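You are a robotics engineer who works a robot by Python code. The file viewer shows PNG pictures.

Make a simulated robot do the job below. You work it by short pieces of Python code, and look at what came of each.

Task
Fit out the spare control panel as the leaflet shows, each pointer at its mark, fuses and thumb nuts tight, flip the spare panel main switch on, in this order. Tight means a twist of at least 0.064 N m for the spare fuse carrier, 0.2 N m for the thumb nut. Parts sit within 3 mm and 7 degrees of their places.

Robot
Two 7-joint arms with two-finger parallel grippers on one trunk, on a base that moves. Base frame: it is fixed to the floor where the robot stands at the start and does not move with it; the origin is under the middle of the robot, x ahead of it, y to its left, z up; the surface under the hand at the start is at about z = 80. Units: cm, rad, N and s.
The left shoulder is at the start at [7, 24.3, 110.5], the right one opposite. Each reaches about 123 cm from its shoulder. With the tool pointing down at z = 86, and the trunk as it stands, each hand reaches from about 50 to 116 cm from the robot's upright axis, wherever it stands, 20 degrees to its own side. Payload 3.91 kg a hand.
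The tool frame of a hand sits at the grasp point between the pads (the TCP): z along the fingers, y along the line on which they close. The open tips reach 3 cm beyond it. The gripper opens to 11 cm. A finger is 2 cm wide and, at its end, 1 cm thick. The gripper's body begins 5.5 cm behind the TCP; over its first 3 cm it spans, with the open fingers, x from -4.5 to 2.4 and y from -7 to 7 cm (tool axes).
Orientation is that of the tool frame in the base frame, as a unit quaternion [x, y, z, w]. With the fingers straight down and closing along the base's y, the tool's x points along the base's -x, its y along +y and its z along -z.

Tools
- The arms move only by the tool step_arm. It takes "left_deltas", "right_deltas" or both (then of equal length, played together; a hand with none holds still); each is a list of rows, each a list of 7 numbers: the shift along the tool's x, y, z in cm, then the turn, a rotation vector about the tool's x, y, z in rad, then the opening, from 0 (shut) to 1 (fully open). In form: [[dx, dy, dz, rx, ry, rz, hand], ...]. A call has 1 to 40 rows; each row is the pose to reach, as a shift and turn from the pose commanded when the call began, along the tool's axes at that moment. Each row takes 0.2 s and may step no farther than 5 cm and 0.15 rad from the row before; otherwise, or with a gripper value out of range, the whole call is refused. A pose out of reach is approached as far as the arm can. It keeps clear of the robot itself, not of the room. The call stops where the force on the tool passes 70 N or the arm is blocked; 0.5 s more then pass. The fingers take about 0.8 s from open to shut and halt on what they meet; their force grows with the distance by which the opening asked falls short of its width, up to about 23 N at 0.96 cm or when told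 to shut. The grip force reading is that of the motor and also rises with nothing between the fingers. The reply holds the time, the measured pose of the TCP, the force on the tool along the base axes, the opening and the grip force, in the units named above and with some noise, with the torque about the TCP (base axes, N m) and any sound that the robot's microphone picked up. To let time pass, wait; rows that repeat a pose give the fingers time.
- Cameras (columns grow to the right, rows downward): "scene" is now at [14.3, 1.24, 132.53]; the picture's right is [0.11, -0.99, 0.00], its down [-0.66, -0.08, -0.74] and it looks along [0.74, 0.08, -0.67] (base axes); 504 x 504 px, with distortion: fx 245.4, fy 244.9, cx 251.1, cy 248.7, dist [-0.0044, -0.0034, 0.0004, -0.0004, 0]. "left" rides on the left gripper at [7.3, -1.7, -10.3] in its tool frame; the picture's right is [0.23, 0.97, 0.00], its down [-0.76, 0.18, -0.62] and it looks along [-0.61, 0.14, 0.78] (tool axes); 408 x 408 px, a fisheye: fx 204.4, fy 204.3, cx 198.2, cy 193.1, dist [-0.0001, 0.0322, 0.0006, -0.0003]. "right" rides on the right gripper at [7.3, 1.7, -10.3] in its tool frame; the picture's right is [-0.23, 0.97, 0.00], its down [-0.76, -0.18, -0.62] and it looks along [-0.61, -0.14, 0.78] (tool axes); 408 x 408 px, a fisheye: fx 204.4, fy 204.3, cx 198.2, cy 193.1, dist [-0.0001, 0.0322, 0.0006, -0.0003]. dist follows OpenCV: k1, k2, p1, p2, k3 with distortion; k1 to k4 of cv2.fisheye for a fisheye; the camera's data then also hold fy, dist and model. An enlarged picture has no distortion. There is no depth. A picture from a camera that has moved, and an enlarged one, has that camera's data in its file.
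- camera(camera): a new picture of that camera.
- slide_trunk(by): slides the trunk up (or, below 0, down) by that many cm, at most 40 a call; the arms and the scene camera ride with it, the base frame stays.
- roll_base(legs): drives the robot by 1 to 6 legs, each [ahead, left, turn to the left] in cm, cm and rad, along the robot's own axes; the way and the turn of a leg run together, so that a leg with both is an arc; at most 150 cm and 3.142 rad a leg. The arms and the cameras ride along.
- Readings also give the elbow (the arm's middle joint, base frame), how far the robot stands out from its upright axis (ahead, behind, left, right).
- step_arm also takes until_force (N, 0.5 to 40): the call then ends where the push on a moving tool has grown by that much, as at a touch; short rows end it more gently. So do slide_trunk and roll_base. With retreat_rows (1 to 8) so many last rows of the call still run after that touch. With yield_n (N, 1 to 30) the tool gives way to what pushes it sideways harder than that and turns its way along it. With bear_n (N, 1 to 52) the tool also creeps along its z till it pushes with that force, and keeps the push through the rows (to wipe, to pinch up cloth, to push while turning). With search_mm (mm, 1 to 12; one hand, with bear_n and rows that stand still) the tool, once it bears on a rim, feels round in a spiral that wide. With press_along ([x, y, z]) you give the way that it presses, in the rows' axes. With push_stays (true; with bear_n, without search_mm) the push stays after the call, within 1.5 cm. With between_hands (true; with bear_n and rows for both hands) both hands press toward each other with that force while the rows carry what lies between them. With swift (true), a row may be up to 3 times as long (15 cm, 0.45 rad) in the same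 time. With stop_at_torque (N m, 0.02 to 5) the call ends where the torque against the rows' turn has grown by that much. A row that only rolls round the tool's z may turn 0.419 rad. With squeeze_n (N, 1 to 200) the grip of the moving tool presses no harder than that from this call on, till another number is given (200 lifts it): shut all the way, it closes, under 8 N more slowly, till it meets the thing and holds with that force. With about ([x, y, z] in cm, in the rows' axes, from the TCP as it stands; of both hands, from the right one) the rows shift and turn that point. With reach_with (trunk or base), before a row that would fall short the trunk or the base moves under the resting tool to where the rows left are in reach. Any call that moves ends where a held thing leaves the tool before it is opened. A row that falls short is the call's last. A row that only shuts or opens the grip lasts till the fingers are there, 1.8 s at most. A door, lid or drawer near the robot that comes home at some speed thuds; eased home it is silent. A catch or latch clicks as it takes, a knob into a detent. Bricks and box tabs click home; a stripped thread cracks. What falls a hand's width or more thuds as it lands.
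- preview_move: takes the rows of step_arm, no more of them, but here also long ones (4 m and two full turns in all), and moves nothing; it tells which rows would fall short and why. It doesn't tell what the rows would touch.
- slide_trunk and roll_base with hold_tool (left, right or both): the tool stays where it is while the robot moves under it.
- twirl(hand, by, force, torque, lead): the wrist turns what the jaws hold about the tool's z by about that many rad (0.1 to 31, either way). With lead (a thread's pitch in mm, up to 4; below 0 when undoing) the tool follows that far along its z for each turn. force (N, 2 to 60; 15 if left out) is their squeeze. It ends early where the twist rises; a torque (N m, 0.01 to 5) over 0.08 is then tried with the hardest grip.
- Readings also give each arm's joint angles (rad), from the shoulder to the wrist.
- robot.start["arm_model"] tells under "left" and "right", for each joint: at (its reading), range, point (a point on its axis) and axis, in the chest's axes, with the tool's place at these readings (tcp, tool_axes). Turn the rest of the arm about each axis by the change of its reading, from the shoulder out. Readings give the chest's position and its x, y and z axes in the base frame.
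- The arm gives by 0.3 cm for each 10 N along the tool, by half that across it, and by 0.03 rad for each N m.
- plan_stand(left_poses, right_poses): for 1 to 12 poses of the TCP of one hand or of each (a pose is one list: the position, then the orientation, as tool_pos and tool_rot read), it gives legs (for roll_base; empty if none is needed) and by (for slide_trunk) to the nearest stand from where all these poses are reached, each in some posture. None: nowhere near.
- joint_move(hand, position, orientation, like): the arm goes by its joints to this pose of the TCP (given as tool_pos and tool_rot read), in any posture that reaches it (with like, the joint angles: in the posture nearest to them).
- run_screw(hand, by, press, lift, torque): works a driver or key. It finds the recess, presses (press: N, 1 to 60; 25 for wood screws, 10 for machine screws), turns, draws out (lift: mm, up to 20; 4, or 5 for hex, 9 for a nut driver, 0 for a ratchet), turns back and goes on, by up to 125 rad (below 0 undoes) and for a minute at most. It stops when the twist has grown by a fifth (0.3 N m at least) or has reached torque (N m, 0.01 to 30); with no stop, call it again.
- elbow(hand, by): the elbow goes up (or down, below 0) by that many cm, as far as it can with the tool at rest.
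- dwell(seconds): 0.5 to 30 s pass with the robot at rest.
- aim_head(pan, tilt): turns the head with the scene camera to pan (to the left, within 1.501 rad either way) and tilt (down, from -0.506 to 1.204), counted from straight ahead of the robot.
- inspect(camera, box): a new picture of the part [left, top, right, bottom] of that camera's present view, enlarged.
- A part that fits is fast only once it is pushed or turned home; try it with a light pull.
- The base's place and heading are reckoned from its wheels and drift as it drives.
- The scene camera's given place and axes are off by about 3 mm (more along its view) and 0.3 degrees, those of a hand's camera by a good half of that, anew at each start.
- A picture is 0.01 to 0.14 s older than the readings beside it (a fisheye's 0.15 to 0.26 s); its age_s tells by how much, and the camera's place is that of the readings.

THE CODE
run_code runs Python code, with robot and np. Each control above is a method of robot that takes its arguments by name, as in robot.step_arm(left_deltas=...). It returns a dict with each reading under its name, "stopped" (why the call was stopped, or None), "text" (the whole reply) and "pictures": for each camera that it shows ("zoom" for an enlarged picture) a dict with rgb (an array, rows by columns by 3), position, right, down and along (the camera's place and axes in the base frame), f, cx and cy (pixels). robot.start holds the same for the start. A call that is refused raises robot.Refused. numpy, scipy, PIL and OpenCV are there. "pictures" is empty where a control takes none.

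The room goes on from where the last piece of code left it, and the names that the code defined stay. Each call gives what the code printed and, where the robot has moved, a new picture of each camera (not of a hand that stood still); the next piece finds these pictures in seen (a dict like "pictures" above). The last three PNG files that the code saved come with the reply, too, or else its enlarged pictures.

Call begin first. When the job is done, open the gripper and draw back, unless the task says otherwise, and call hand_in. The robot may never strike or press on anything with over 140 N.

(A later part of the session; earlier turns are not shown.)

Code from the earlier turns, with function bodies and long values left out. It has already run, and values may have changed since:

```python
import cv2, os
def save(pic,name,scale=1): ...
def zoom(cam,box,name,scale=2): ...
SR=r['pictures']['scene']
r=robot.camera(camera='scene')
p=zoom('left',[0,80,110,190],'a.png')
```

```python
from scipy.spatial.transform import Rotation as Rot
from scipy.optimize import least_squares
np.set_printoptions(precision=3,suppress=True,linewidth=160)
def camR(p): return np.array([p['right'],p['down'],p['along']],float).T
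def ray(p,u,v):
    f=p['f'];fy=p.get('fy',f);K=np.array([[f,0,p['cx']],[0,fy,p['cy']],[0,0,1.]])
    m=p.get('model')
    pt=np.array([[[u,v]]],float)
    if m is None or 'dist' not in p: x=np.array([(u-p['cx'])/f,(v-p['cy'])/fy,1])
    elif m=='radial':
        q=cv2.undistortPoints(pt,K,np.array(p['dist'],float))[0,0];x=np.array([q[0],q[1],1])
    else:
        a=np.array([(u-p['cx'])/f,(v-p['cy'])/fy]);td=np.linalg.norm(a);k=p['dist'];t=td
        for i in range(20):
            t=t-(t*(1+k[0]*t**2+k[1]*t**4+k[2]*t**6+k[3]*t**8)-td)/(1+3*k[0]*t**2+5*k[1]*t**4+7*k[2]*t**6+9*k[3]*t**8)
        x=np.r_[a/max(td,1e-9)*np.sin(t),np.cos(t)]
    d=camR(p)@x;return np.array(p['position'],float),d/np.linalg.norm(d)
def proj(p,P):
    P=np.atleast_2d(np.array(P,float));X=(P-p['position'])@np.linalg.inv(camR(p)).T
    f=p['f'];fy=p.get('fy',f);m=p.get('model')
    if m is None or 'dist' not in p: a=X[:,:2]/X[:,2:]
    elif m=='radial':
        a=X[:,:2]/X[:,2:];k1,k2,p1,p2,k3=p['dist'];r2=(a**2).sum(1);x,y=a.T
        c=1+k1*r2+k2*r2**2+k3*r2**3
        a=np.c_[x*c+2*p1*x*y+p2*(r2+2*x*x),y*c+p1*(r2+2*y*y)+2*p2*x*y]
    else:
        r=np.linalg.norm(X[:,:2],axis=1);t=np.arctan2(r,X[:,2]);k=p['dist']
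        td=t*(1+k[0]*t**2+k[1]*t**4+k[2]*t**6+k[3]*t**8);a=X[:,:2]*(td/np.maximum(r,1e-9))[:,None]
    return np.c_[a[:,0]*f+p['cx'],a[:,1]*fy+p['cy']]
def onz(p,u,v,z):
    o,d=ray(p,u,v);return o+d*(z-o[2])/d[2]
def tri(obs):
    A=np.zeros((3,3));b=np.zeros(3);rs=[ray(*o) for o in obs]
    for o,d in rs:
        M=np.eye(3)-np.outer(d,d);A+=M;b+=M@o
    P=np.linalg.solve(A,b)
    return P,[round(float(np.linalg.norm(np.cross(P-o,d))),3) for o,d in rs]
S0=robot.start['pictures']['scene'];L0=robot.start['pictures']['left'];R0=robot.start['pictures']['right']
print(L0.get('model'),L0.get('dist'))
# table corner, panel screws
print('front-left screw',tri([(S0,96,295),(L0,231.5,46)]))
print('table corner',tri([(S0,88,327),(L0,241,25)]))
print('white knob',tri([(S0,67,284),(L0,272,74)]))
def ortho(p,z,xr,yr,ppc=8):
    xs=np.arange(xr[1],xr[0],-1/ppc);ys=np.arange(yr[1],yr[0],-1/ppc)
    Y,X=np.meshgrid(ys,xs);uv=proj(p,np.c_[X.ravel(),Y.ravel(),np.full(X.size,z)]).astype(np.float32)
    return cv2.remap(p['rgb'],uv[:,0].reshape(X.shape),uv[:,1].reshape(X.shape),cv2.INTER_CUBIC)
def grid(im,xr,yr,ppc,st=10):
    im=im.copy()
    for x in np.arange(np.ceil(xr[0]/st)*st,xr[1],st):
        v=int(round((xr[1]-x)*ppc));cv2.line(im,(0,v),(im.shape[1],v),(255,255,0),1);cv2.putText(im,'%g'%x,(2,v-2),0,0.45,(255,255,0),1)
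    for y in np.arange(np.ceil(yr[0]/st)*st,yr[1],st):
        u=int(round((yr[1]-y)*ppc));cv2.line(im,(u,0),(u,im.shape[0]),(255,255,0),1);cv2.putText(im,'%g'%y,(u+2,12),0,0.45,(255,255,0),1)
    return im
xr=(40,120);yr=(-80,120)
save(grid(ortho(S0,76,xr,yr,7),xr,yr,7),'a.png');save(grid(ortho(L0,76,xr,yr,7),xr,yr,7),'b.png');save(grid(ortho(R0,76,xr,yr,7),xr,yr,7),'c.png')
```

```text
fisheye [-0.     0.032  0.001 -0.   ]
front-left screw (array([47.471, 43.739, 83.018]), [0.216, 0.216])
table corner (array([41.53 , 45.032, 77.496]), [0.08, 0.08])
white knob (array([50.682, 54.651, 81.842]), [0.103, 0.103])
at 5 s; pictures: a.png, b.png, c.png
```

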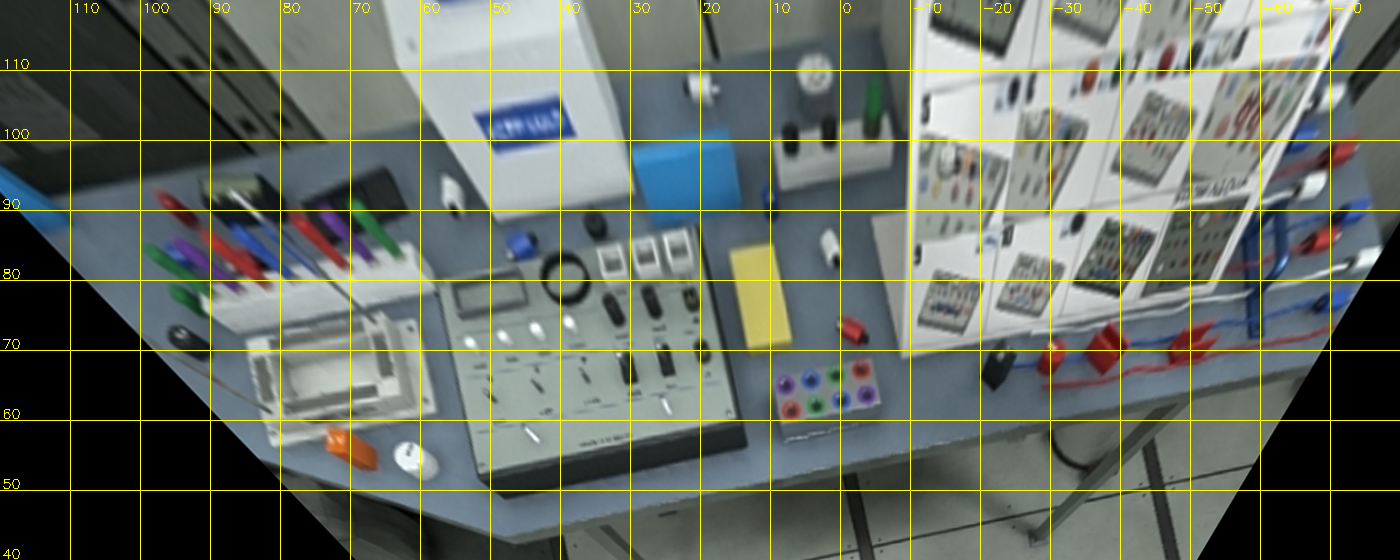

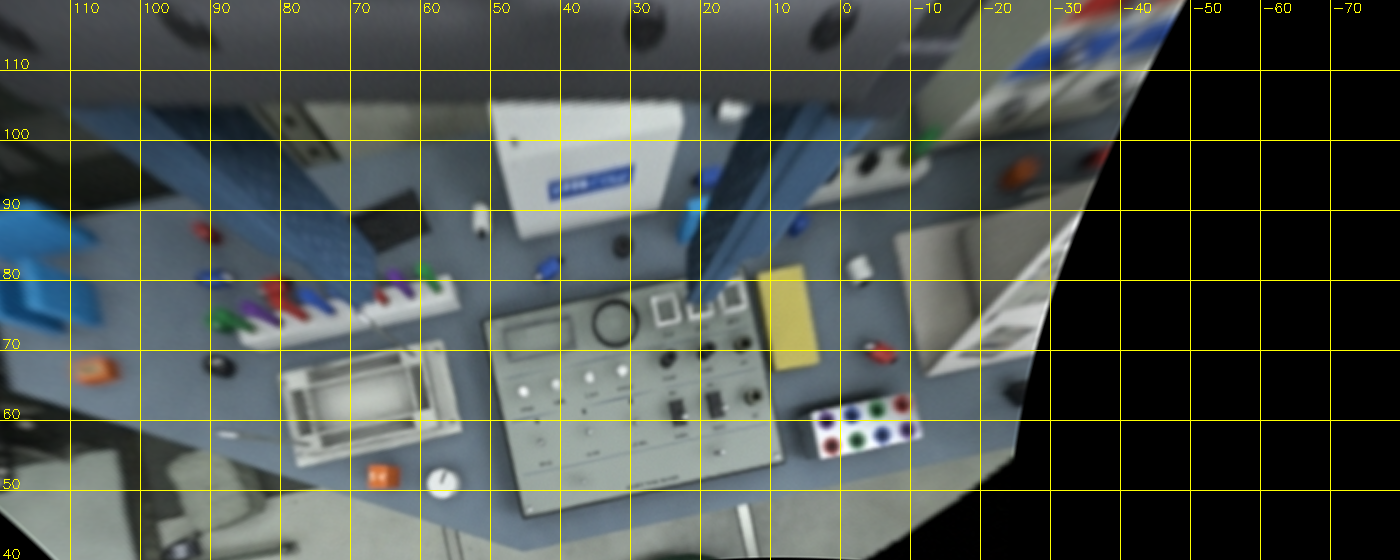

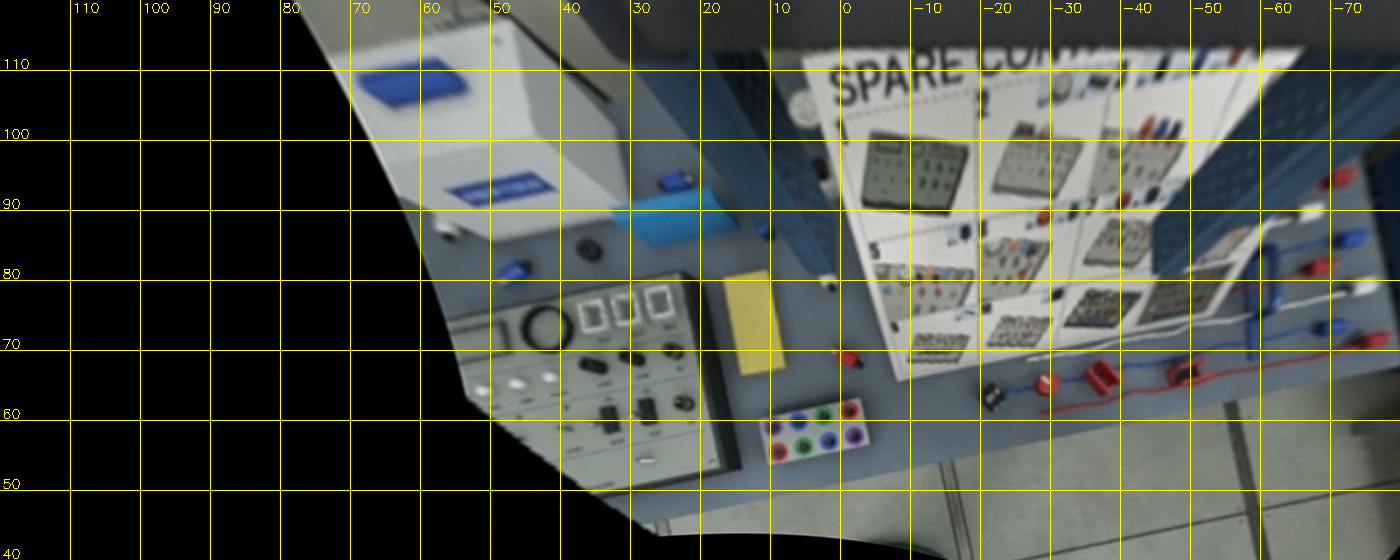

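```python
for i in range(3):
    r=robot.dwell(seconds=0.5);print(repr(r['left_tool_pos']),repr(r['left_tool_rot']),r['left_contact_force'],r['left_wrist_torque'])
r=robot.aim_head(pan=-0.2,tilt=0.45)
S2=robot.camera(camera='scene')['pictures']['scene'];save(S2,'a.png',2)
save(R0,'b.png',2.5);save(S0,'c.png',2)
```

```text
[58.59, 38.94, 119.72] [0.0, 1.0, -0.001, -0.002] [1.6, 0.9, 0.4] [0.03, 0.0, -0.02]
[58.59, 38.95, 119.72] [0.0, 1.0, -0.001, -0.002] [-0.1, -0.2, 0.7] [0.0, 0.0, -0.01]
[58.59, 38.95, 119.72] [0.0, 1.0, -0.001, -0.002] [-0.1, 0.3, 0.2] [-0.03, -0.03, -0.03]
at 8 s; pictures: scene, a.png, b.png, c.png
```

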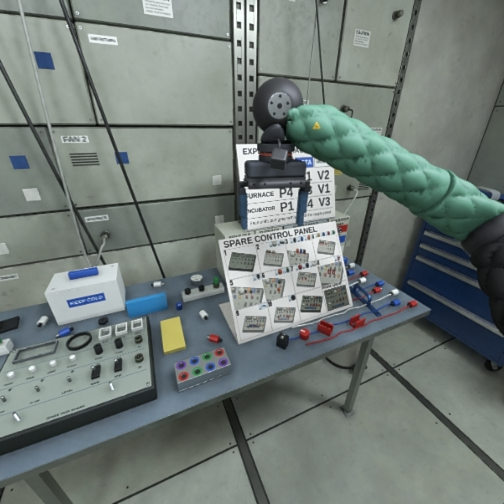

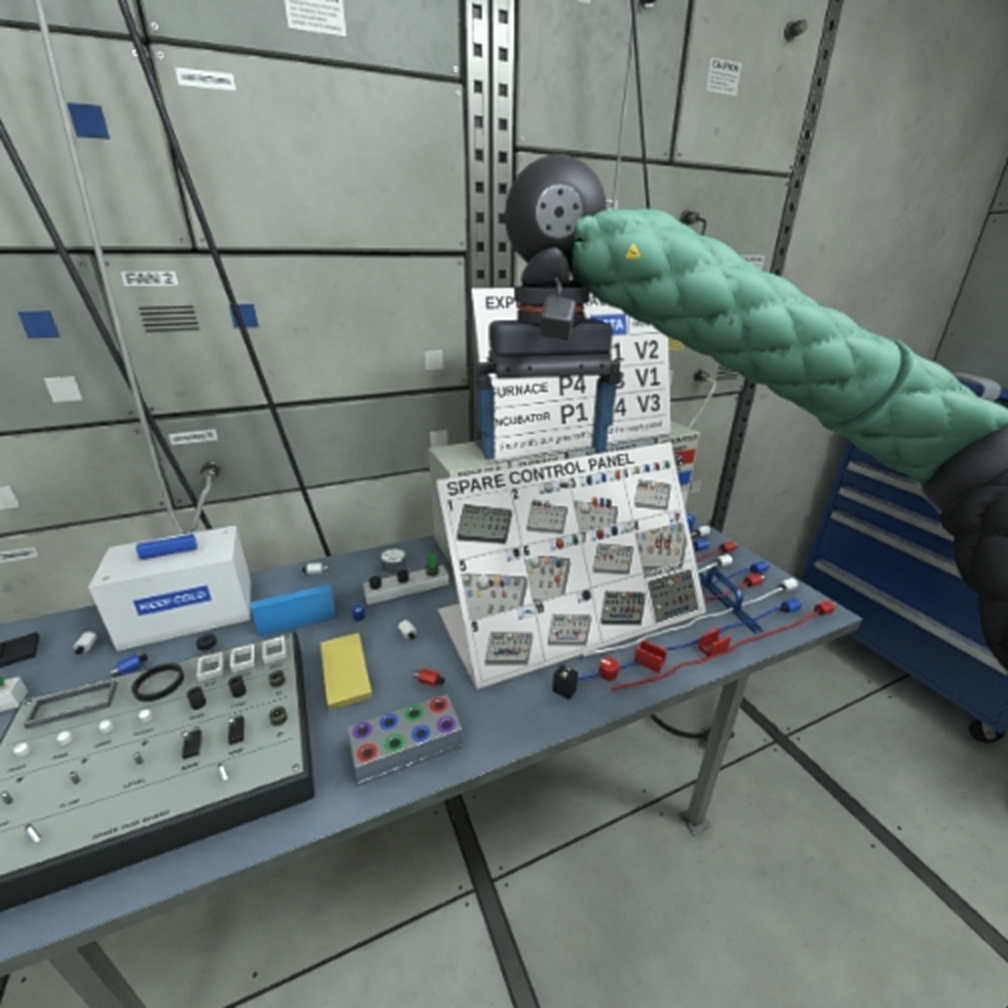

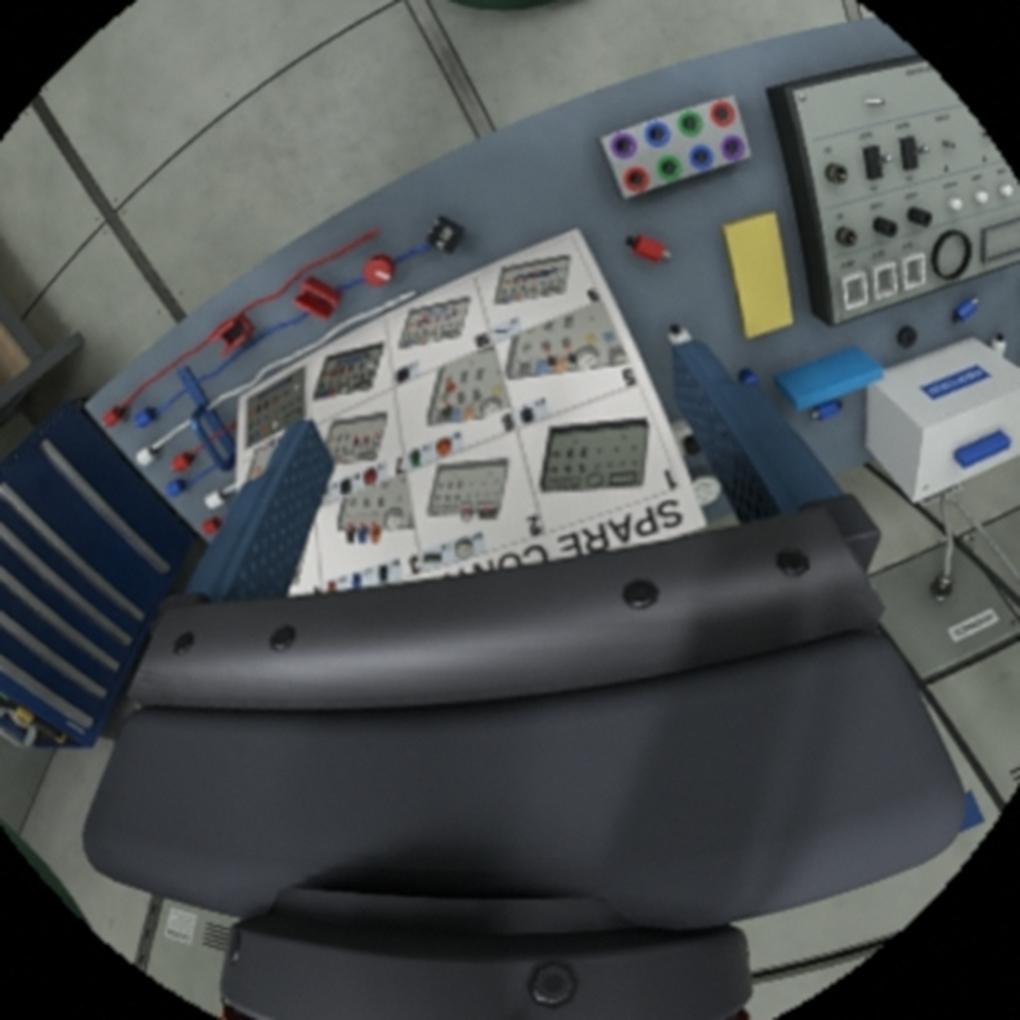

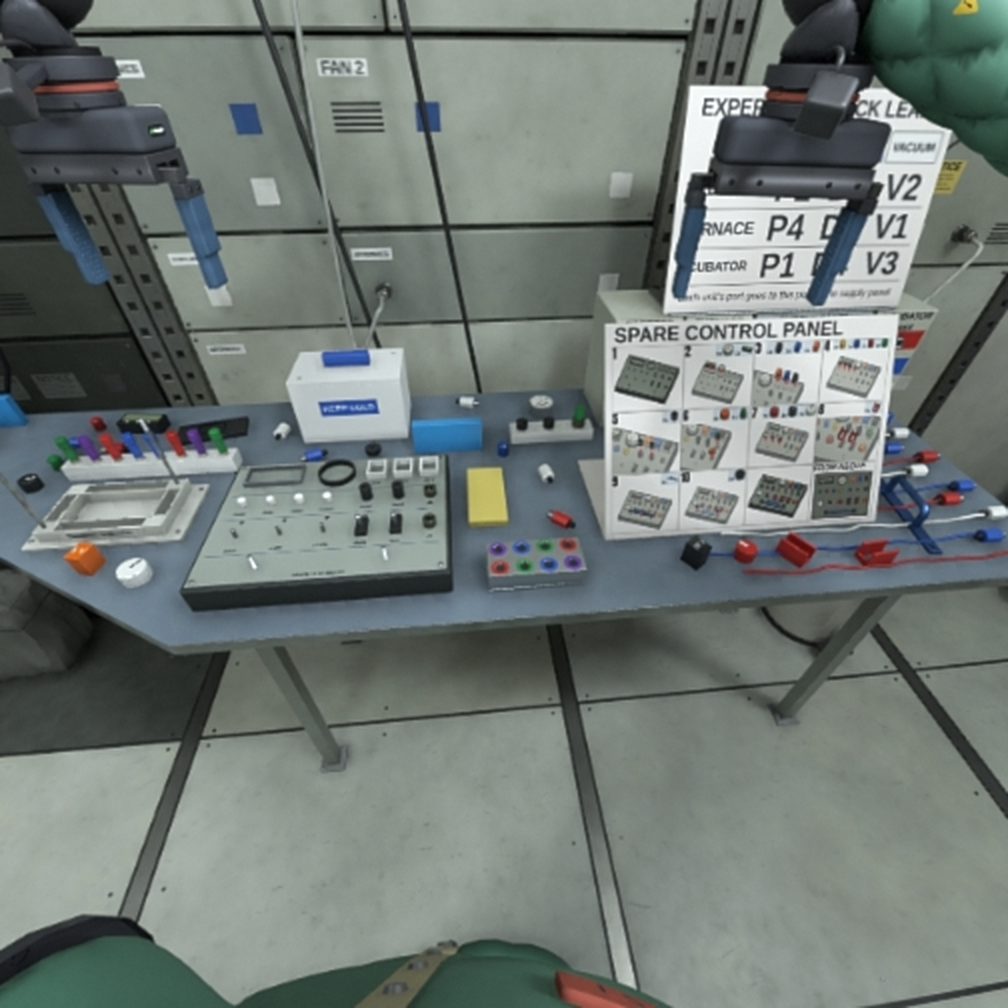

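```python
print('leaf BL',tri([(S0,606/2,539/2),(R0,577/2.5,230/2.5),(S2,478/2,686/2)]))
print('leaf TL',tri([(S0,605/2,324/2),(R0,705/2.5,525/2.5),(S2,437/2,479/2)]))
print('leaf BR',onz(S0,876/2,524/2,80),onz(S2,706/2,612/2,80))
print('leaf TR',tri([(S0,897/2,315/2),(SR,458/2,348/2),(S2,673/2,442/2)]))
print('sign TL',tri([(S0,691/2,86/2),(SR,192/2,186/2),(S2,473/2,289/2)]))
print('rack top front left',tri([(S0,610/2,318/2),(S2,440/2,474/2)]))
print('relay28',tri([(S0,697/2,545/2),(R0,447/2.5,236/2.5)]))
print('red knob',tri([(S0,746/2,546/2),(R0,379/2.5,271/2.5)]))
print('gauge',tri([(S0,542/2,401/2),(R0,705/2.5,490/2.5)]))
print('nut',tri([(S0,373/2,447/2),(R0,907/2.5,337/2.5),(L0,155,162)]))
print('panel FR screw',tri([(S0,441/2,565/2),(R0,802/2.5,99/2.5)]))
print('table far edge',onz(S0,250,197,80),onz(S0,100,203,80),onz(S2,860/2,620/2,80),onz(S0,88,327,80))
```

```text
leaf BL (array([65.132, -8.427, 80.065]), [0.179, 0.197, 0.2])
leaf TL (array([ 80.293,  -5.246, 105.866]), [0.12, 0.151, 0.198])
leaf BR [ 72.921 -49.228  80.   ] [ 73.855 -49.498  80.   ]
leaf TR (array([ 97.117, -51.943, 102.743]), [0.145, 0.087, 0.204])
sign TL (array([106.665, -14.927, 130.022]), [0.153, 0.226, 0.088])
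rack top front left (array([ 82.327,  -5.872, 105.887]), [0.08, 0.08])
relay28 (array([ 62.547, -20.296,  82.835]), [0.185, 0.185])
red knob (array([ 64.305, -27.652,  81.663]), [0.223, 0.223])
gauge (array([98.835,  2.99 , 82.256]), [0.065, 0.065])
nut (array([81.75 , 31.817, 80.85 ]), [0.259, 0.199, 0.201])
panel FR screw (array([54.368, 13.735, 83.694]), [0.007, 0.007])
table far edge [104.5    12.006  80.   ] [92.809 71.705 80.   ] [ 66.818 -74.045  80.   ] [40.333 42.972 80.   ]
at 8 s; pictures: none, as the robot has not moved
```

```python
from scipy.spatial.transform import Slerp
ST={}
def upd(r):
    for k,v in r.items():
        if k not in('pictures','text'): ST[k]=v
    return r
upd(robot.dwell(seconds=0.5))
GRIP={'left':1.0,'right':1.0}
def pos(h): return np.array(ST[h+'_tool_pos'],float)
def rot(h): return Rot.from_quat(ST[h+'_tool_rot']).as_matrix()
def Rz(a): return Rot.from_rotvec([0,0,a]).as_matrix()
D0=np.diag([-1.,1,-1])
def down(yawdeg,pitch=0,roll=0):
    # pitch>0: fingers lean forward (toward tool -x); roll about tool x
    return Rz(np.radians(yawdeg))@D0@Rot.from_rotvec([0,-np.radians(pitch),0]).as_matrix()@Rot.from_rotvec([np.radians(roll),0,0]).as_matrix()
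def yawof(R): return np.degrees(np.arctan2(-R[0,1],R[1,1]))
def mkrows(h,wps,step=3.0,rstep=0.12):
    p0,R0_=pos(h),rot(h);rows=[];p,R,g=p0,R0_,GRIP[h]
    for w in wps:
        P=np.array(w[0],float) if w[0] is not None else p;Q=w[1] if len(w)>1 and w[1] is not None else R;G=w[2] if len(w)>2 and w[2] is not None else g
        rv=Rot.from_matrix(R.T@Q).as_rotvec()
        n=max(1,int(np.ceil(max(np.linalg.norm(P-p)/step,np.linalg.norm(rv)/rstep))))
        for i in range(1,n+1):
            t=i/n;pi=p+(P-p)*t;Ri=R@Rot.from_rotvec(rv*t).as_matrix()
            rows.append((pi,Ri,G))
        p,R,g=P,Q,G
    return rows
def rel(h,rows):
    p0,R0_=pos(h),rot(h)
    return [[*map(float,R0_.T@(p-p0)),*map(float,Rot.from_matrix(R0_.T@R).as_rotvec()),float(g)] for p,R,g in rows]
def brief(h,r=None):
    R=rot(h);s='%s p=%s yaw=%.1f tilt=%.1f F=%s T=%s gap=%.2f gf=%.1f'%(h[0],pos(h),yawof(R),np.degrees(np.arccos(np.clip(-R[2,2],-1,1))),ST[h+'_contact_force'],ST[h+'_wrist_torque'],ST[h+'_finger_gap'],ST[h+'_gripper_force'])
    if r is not None:
        if r.get('stopped'): s+=' STOPPED: '+str(r['stopped'])
        known=('time','left_','right_','trunk travel','robot x','stands out','chest ','head pan')
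        ex=[l for l in r['text'].split('\n') if l.strip() and not l.startswith(known)]
        if ex: s+=' | '+' / '.join(ex)
    print(s)
class Stop(Exception): pass
def path(h,wps,step=3.0,rstep=0.12,quiet=False,must=True,**kw):
    rows=mkrows(h,wps,step,rstep)
    while rows:
        k=len(rows) if len(rows)<=40 else min(40,(len(rows)+1)//2)
        # keep total turn per call under 2.8 rad
        ch=rows[:k];R0_=rot(h)
        for i,(p,R,g) in enumerate(ch):
            if Rot.from_matrix(R0_.T@R).magnitude()>2.8: ch=ch[:i];break
        rows=rows[len(ch):]
        r=upd(robot.step_arm(**{h+'_deltas':rel(h,ch)},**kw));GRIP[h]=ch[-1][2]
        if r['stopped']: break
    if not quiet or r['stopped']: brief(h,r)
    if must and (r['stopped'] or np.linalg.norm(pos(h)-ch[-1][0])>1.0): 
        brief(h,r);raise Stop('move did not finish')
    return r
def go(h,P=None,R=None,g=None,fix=0,**kw):
    if P is None: P=pos(h)
    if R is None: R=rot(h)
    r=path(h,[(P,R,g)],**({**kw,'quiet':True} if fix else kw))
    for i in range(fix):
        r=path(h,[(P,R,g)],**{**kw,'quiet':i<fix-1 or kw.get('quiet',False)})
    return r
def prev(h,wps):
    rows=mkrows(h,wps,20,1.0);r=robot.preview_move(**{h+'_deltas':rel(h,rows)});print(r['text'][:700]);return r
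def joints(h): print(h,ST[h+'_joint angles'],'elbow',ST[h+'_elbow'],'chest',ST['chest position'],'base',ST['robot x, y, heading'])
r=upd(robot.slide_trunk(by=12));brief('right',r);joints('right')
prev('right',[([90,-22,118],down(11))])
```

```text
r p=[ 62.2  -15.78 131.45] yaw=0.0 tilt=0.2 F=[0.1, 0.1, -0.3] T=[-0.03, -0.01, 0.0] gap=11.01 gf=0.1
right [1.665, 0.759, -1.101, 2.028, -1.257, 2.009, -1.785] elbow [48.37, -59.21, 128.13] chest [0.82, 0.23, 123.08] base [0.2, 0.34, 0.004]
every row is in reach
at 11 s; pictures: scene, right, left
```

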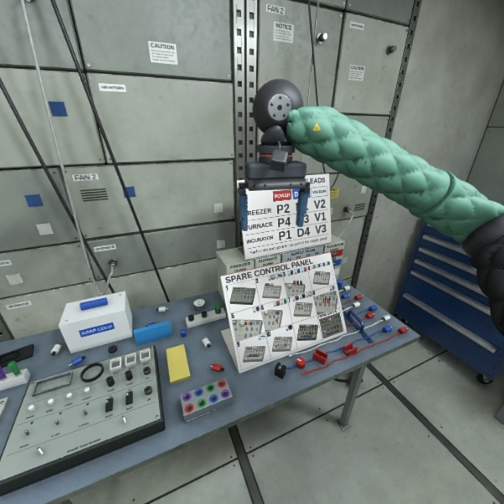

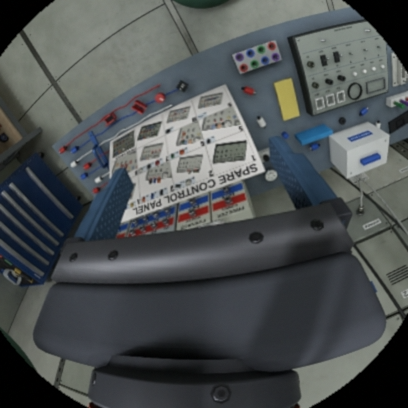

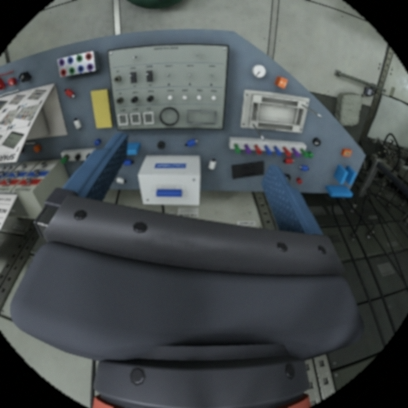

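```python
go('right',[90,-22,122],down(11));joints('right')
RA=robot.camera(camera='right')['pictures']['right'];save(RA,'a.png',2.5)
```

```text
r p=[ 89.77 -22.06 122.02] yaw=11.0 tilt=0.3 F=[0.2, -0.2, -0.2] T=[0.05, -0.01, 0.02] gap=11.01 gf=0.0 | right joints allow a turn about the tool's z of: [5.585, -0.349]
right [1.773, 0.654, -1.531, 1.419, -1.44, 1.745, -2.555] elbow [50.99, -54.18, 131.76] chest [1.09, 0.15, 122.91] base [0.2, 0.34, 0.004]
at 14 s; pictures: scene, right, a.png
```

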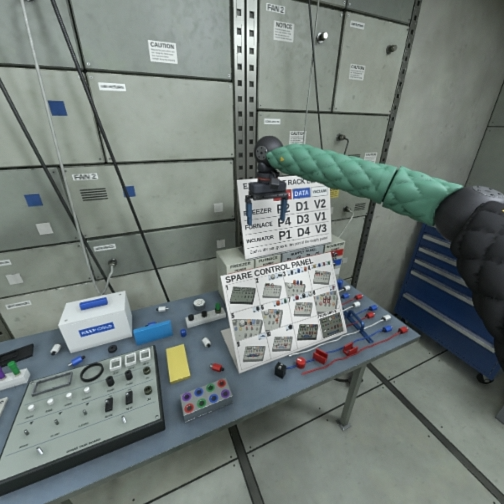

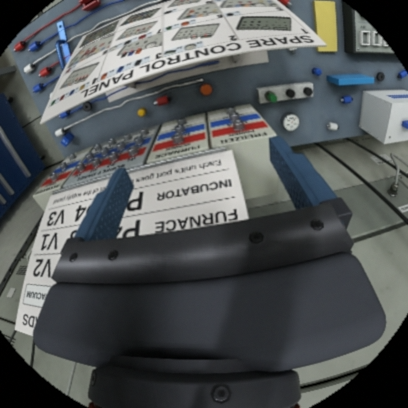

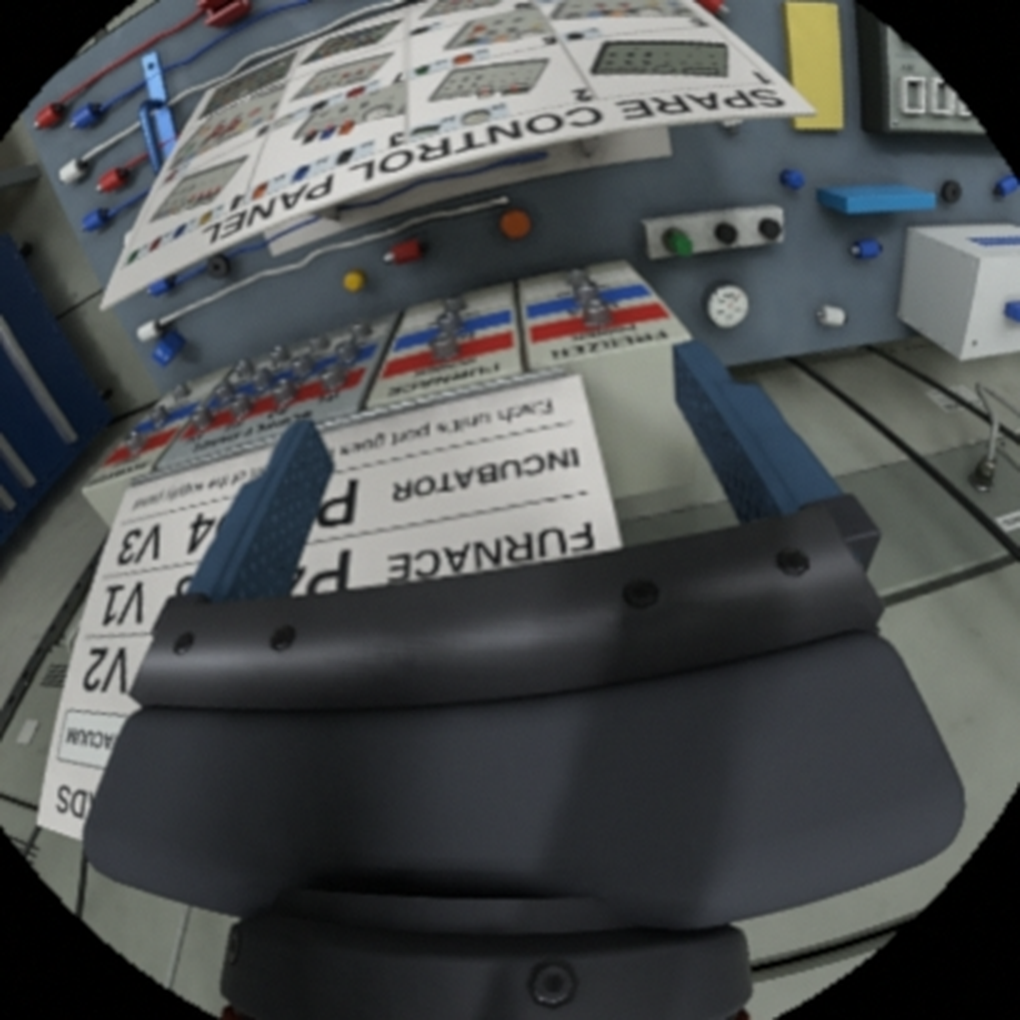

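```python
ZA=zoom('right',[30,40,290,200],'z0.png',2.5)
go('right',[95,-44,120],down(11));joints('right')
RB=robot.camera(camera='right')['pictures']['right'];save(RB,'a.png',2.5)
ZB=zoom('right',[100,20,280,200],'b.png',2.5)
```

```text
r p=[ 95.31 -44.2  119.99] yaw=11.0 tilt=0.1 F=[-0.6, 0.3, 0.3] T=[-0.01, -0.03, 0.0] gap=11.01 gf=0.1 | right joints allow a turn about the tool's z of: [5.934, 0.0]
right [1.765, 0.78, -1.571, 1.166, -1.497, 1.74, -2.943] elbow [47.38, -59.3, 130.14] chest [0.94, 0.14, 122.7] base [0.2, 0.34, 0.004]
at 16 s; pictures: scene, right, z0.png, a.png, b.png
```

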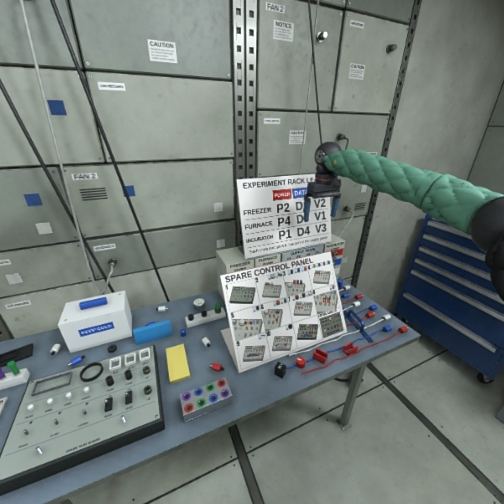

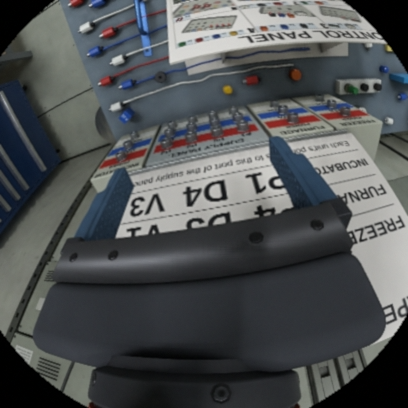

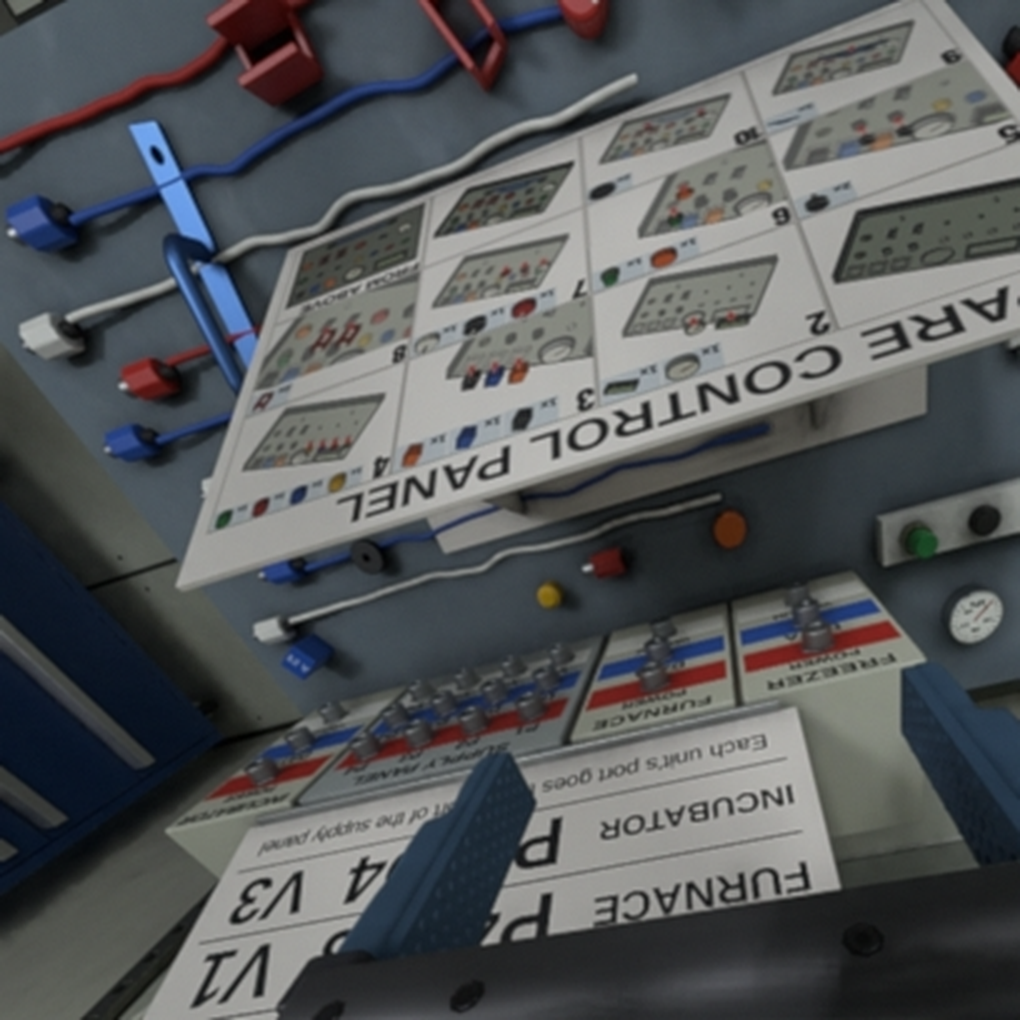

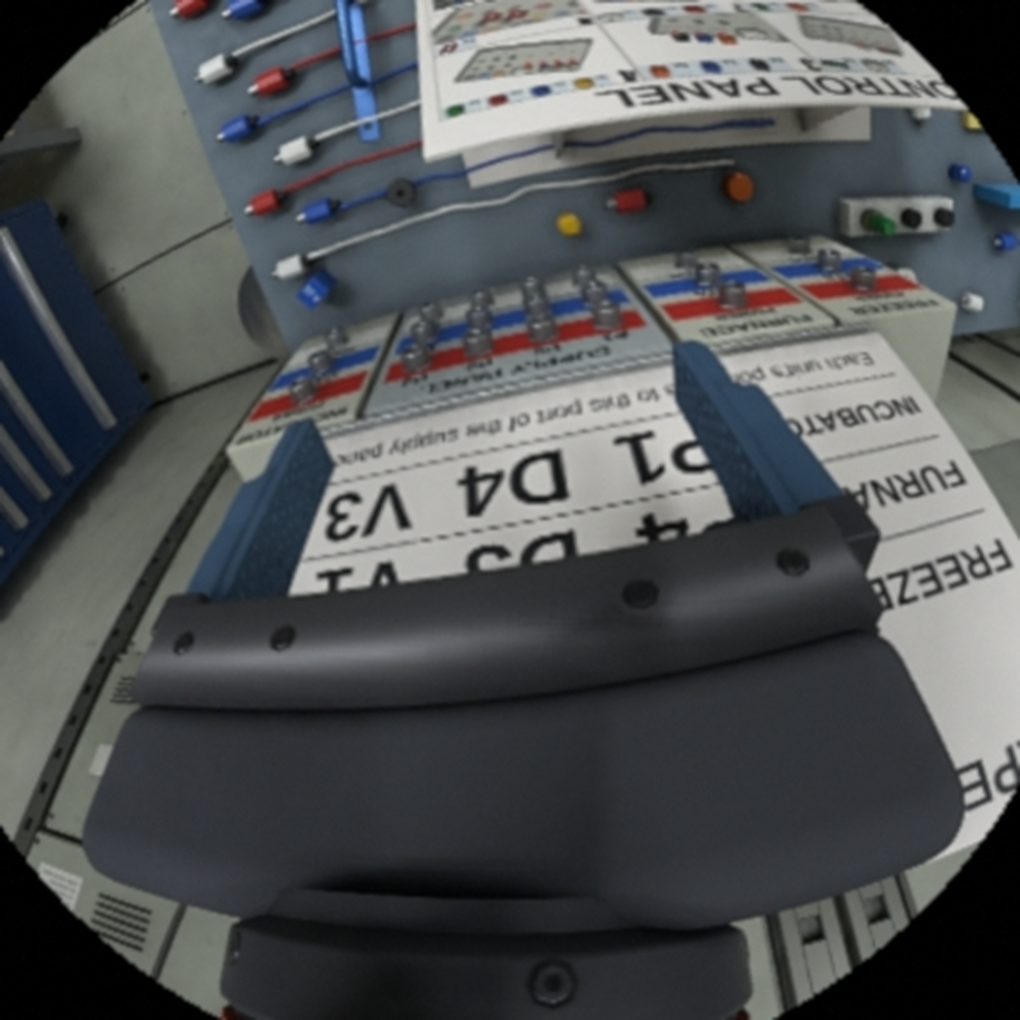

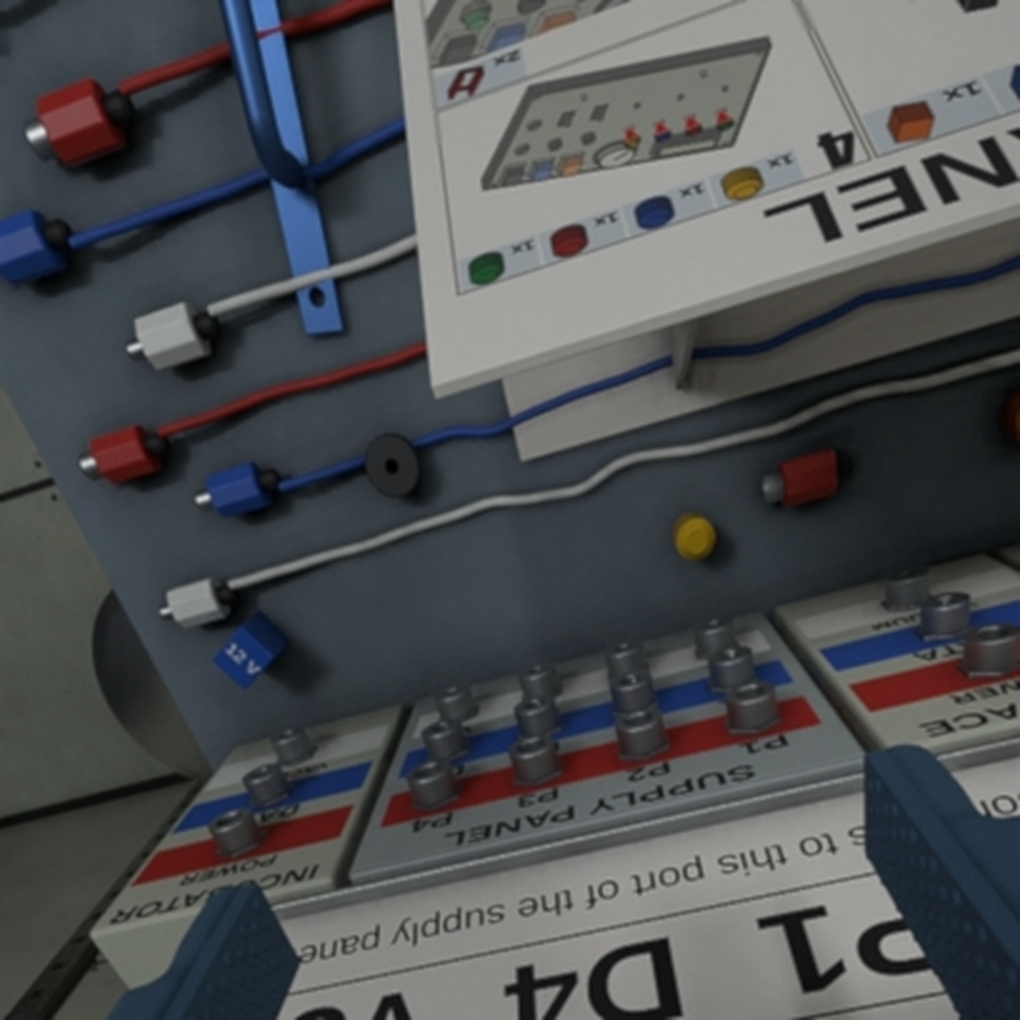

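```python
TO=np.array([65.13,-8.43,0]);TY=np.radians(11.3)
def T(P): return Rz(-TY)@(np.array(P)-TO)
def Ti(P): return Rz(TY)@np.array(P,float)+TO
def sh(n,obs):
    P,e=tri(obs);print('%-16s'%n,P,'table',T(P),e);return P
k=2.5
def a(u,v): return (RA,(u+.5)/k-.5,(v+.5)/k-.5)
def b(u,v): return (RB,(u+.5)/k-.5,(v+.5)/k-.5)
def za(u,v): return (ZA,(u+.5)/k-.5,(v+.5)/k-.5)
def zb(u,v): return (ZB,(u+.5)/k-.5,(v+.5)/k-.5)
sh('orange cap',[a(515,224),b(741,187)])
sh('yellow',[za(548,596),zb(694,538)])
sh('nut2',[za(366,557),zb(391,466)])
sh('relay12',[za(299,664),zb(243,661)])
sh('red plug',[za(606,563),zb(808,478)])
sh('leaf TR',[za(178,587),zb(434,396)])
sh('leaf TL',[a(815,113),(S0,605/2,324/2)])
sh('stand BR',[za(446,552),zb(521,460)])
sh('stand BL',[a(670,154),b(869,139)])
sh('rack top L',[a(692,341),b(954,304)])
sh('rack bot L',[a(628,261),b(824,236)])
sh('rack top R',[a(83,489),b(228,449)])
sh('P1 port',[za(546,674),zb(731,664)])
sh('P1 port',[za(531,705),zb(752,701)])
sh('P4 port',[za(364,740),zb(432,780)])
sh('frz port',[a(596,313),b(864,276)])
sh('sign BL',[a(581,377),b(874,331)])
sh('sign TL',[(S0,691/2,86/2),(SR,192/2,186/2),(S2,473/2,289/2)])
sh('handle hole1',[za(157,154),(S0,385+678/1008*119,190+699/1008*119)])
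print('handle hole2',onz(*zb(317,296),80.4),T(onz(*zb(317,296),80.4)))
sh('gauge',[a(727,306),(S0,542/2,401/2)])
sh('plug',[a(682,246),b(886,230)])
```

```text
orange cap       [ 91.175 -20.153  80.899] table [ 23.243 -16.599  80.899] [0.136, 0.136]
yellow           [ 96.154 -37.086  80.851] table [ 24.808 -34.179  80.851] [0.161, 0.161]
nut2             [ 92.345 -52.968  80.219] table [ 17.961 -49.007  80.219] [0.17, 0.17]
relay12          [101.186 -62.61   82.278] table [ 24.74  -60.194  82.278] [0.178, 0.178]
red plug         [ 93.633 -31.275  80.497] table [ 23.474 -27.987  80.497] [0.18, 0.18]
leaf TR          [ 88.441 -47.015 105.968] table [ 15.298 -42.405 105.968] [0.246, 0.246]
leaf TL          [ 79.623  -5.159 106.003] table [ 14.853   0.368 106.003] [0.066, 0.066]
stand BR         [ 92.48  -46.255  78.766] table [ 19.408 -42.451  78.766] [0.158, 0.158]
stand BL         [83.695 -4.342 78.952] table [19.006  0.371 78.952] [0.126, 0.126]
rack top L       [95.693 -8.392 99.92 ] table [29.978 -5.951 99.92 ] [0.13, 0.13]
rack bot L       [95.353 -8.222 79.11 ] table [29.678 -5.718 79.11 ] [0.048, 0.048]
rack top R       [107.41  -65.67  100.066] table [ 30.245 -64.415 100.066] [0.218, 0.218]
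P1 port          [100.154 -36.131  89.524] table [ 28.917 -34.027  89.524] [0.173, 0.173]
P1 port          [100.221 -36.066  94.944] table [ 28.995 -33.976  94.944] [0.039, 0.039]
P4 port          [103.093 -50.473  94.851] table [ 28.989 -48.667  94.851] [0.292, 0.292]
frz port         [ 95.661 -14.536  95.094] table [ 28.743 -11.97   95.094] [0.047, 0.047]
sign BL          [ 98.601 -16.349 100.149] table [ 31.271 -14.324 100.149] [0.026, 0.026]
sign TL          [106.665 -14.927 130.022] table [ 39.457 -14.51  130.022] [0.153, 0.226, 0.088]
handle hole1     [ 69.026 -55.349  80.345] table [ -5.373 -46.773  80.345] [0.371, 0.371]
handle hole2 [ 85.69  -55.221  80.4  ] [ 10.993 -49.913  80.4  ]
gauge            [99.115  2.858 81.989] table [35.538  4.41  81.989] [0.228, 0.228]
plug             [92.554 -4.136 84.257] table [27.734 -1.163 84.257] [0.295, 0.295]
at 16 s; pictures: none, as the robot has not moved
```

```python
go('right',[70,-30,120],down(0));joints('right')
go('left',[64,29,102],down(11.3));joints('left')
def cam(c): return robot.camera(camera=c)['pictures'][c]
def look(c,P,half,base=None):
    p=base or cam(c);P=np.array(P,float);uv=proj(p,P)[0];N=p['rgb'].shape[0]
    d=np.linalg.norm(P-p['position']);o=[proj(p,P+half*np.array(e))[0] for e in (p['right'],-np.array(p['right']),p['down'],-np.array(p['down']))]
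    s=max(np.abs(np.array(o)-uv).max(),N/12);s=min(s,N/2)
    u0=int(round(np.clip(uv[0]-s,0,N-2*s)));v0=int(round(np.clip(uv[1]-s,0,N-2*s)));w=int(2*s)
    return robot.inspect(camera=c,box=[u0,v0,min(N,u0+w),min(N,v0+w)])['pictures']['zoom']
LA=cam('left');save(LA,'a.png',2.5)
p=look('left',[60,20,83.7],8,LA);save(p,'b.png',2.5)
p=look('left',[58,36,83.7],8,LA);save(p,'c.png',2.5)
```

```text
r p=[ 69.93 -29.7  120.19] yaw=-0.1 tilt=0.2 F=[0.0, 0.0, -0.1] T=[0.04, -0.02, 0.02] gap=11.01 gf=0.1 | right joints allow a turn about the tool's z of: [5.236, -0.698]
right [1.799, 1.012, -1.529, 1.957, -1.37, 1.74, -2.176] elbow [38.13, -68.09, 130.28] chest [0.92, 0.15, 122.99] base [0.2, 0.34, 0.004]
l p=[ 64.06  28.94 101.72] yaw=11.5 tilt=0.4 F=[0.3, 0.0, 0.4] T=[0.03, -0.01, 0.0] gap=11.01 gf=0.0 | left joints allow a turn about the tool's z of: [4.189, -1.745]
left [1.497, 1.089, -1.515, 2.147, 1.525, -1.578, 1.257] elbow [35.75, 70.43, 120.61] chest [0.88, 0.2, 122.67] base [0.2, 0.34, 0.004]
at 22 s; pictures: scene, right, left, a.png, b.png, c.png
```

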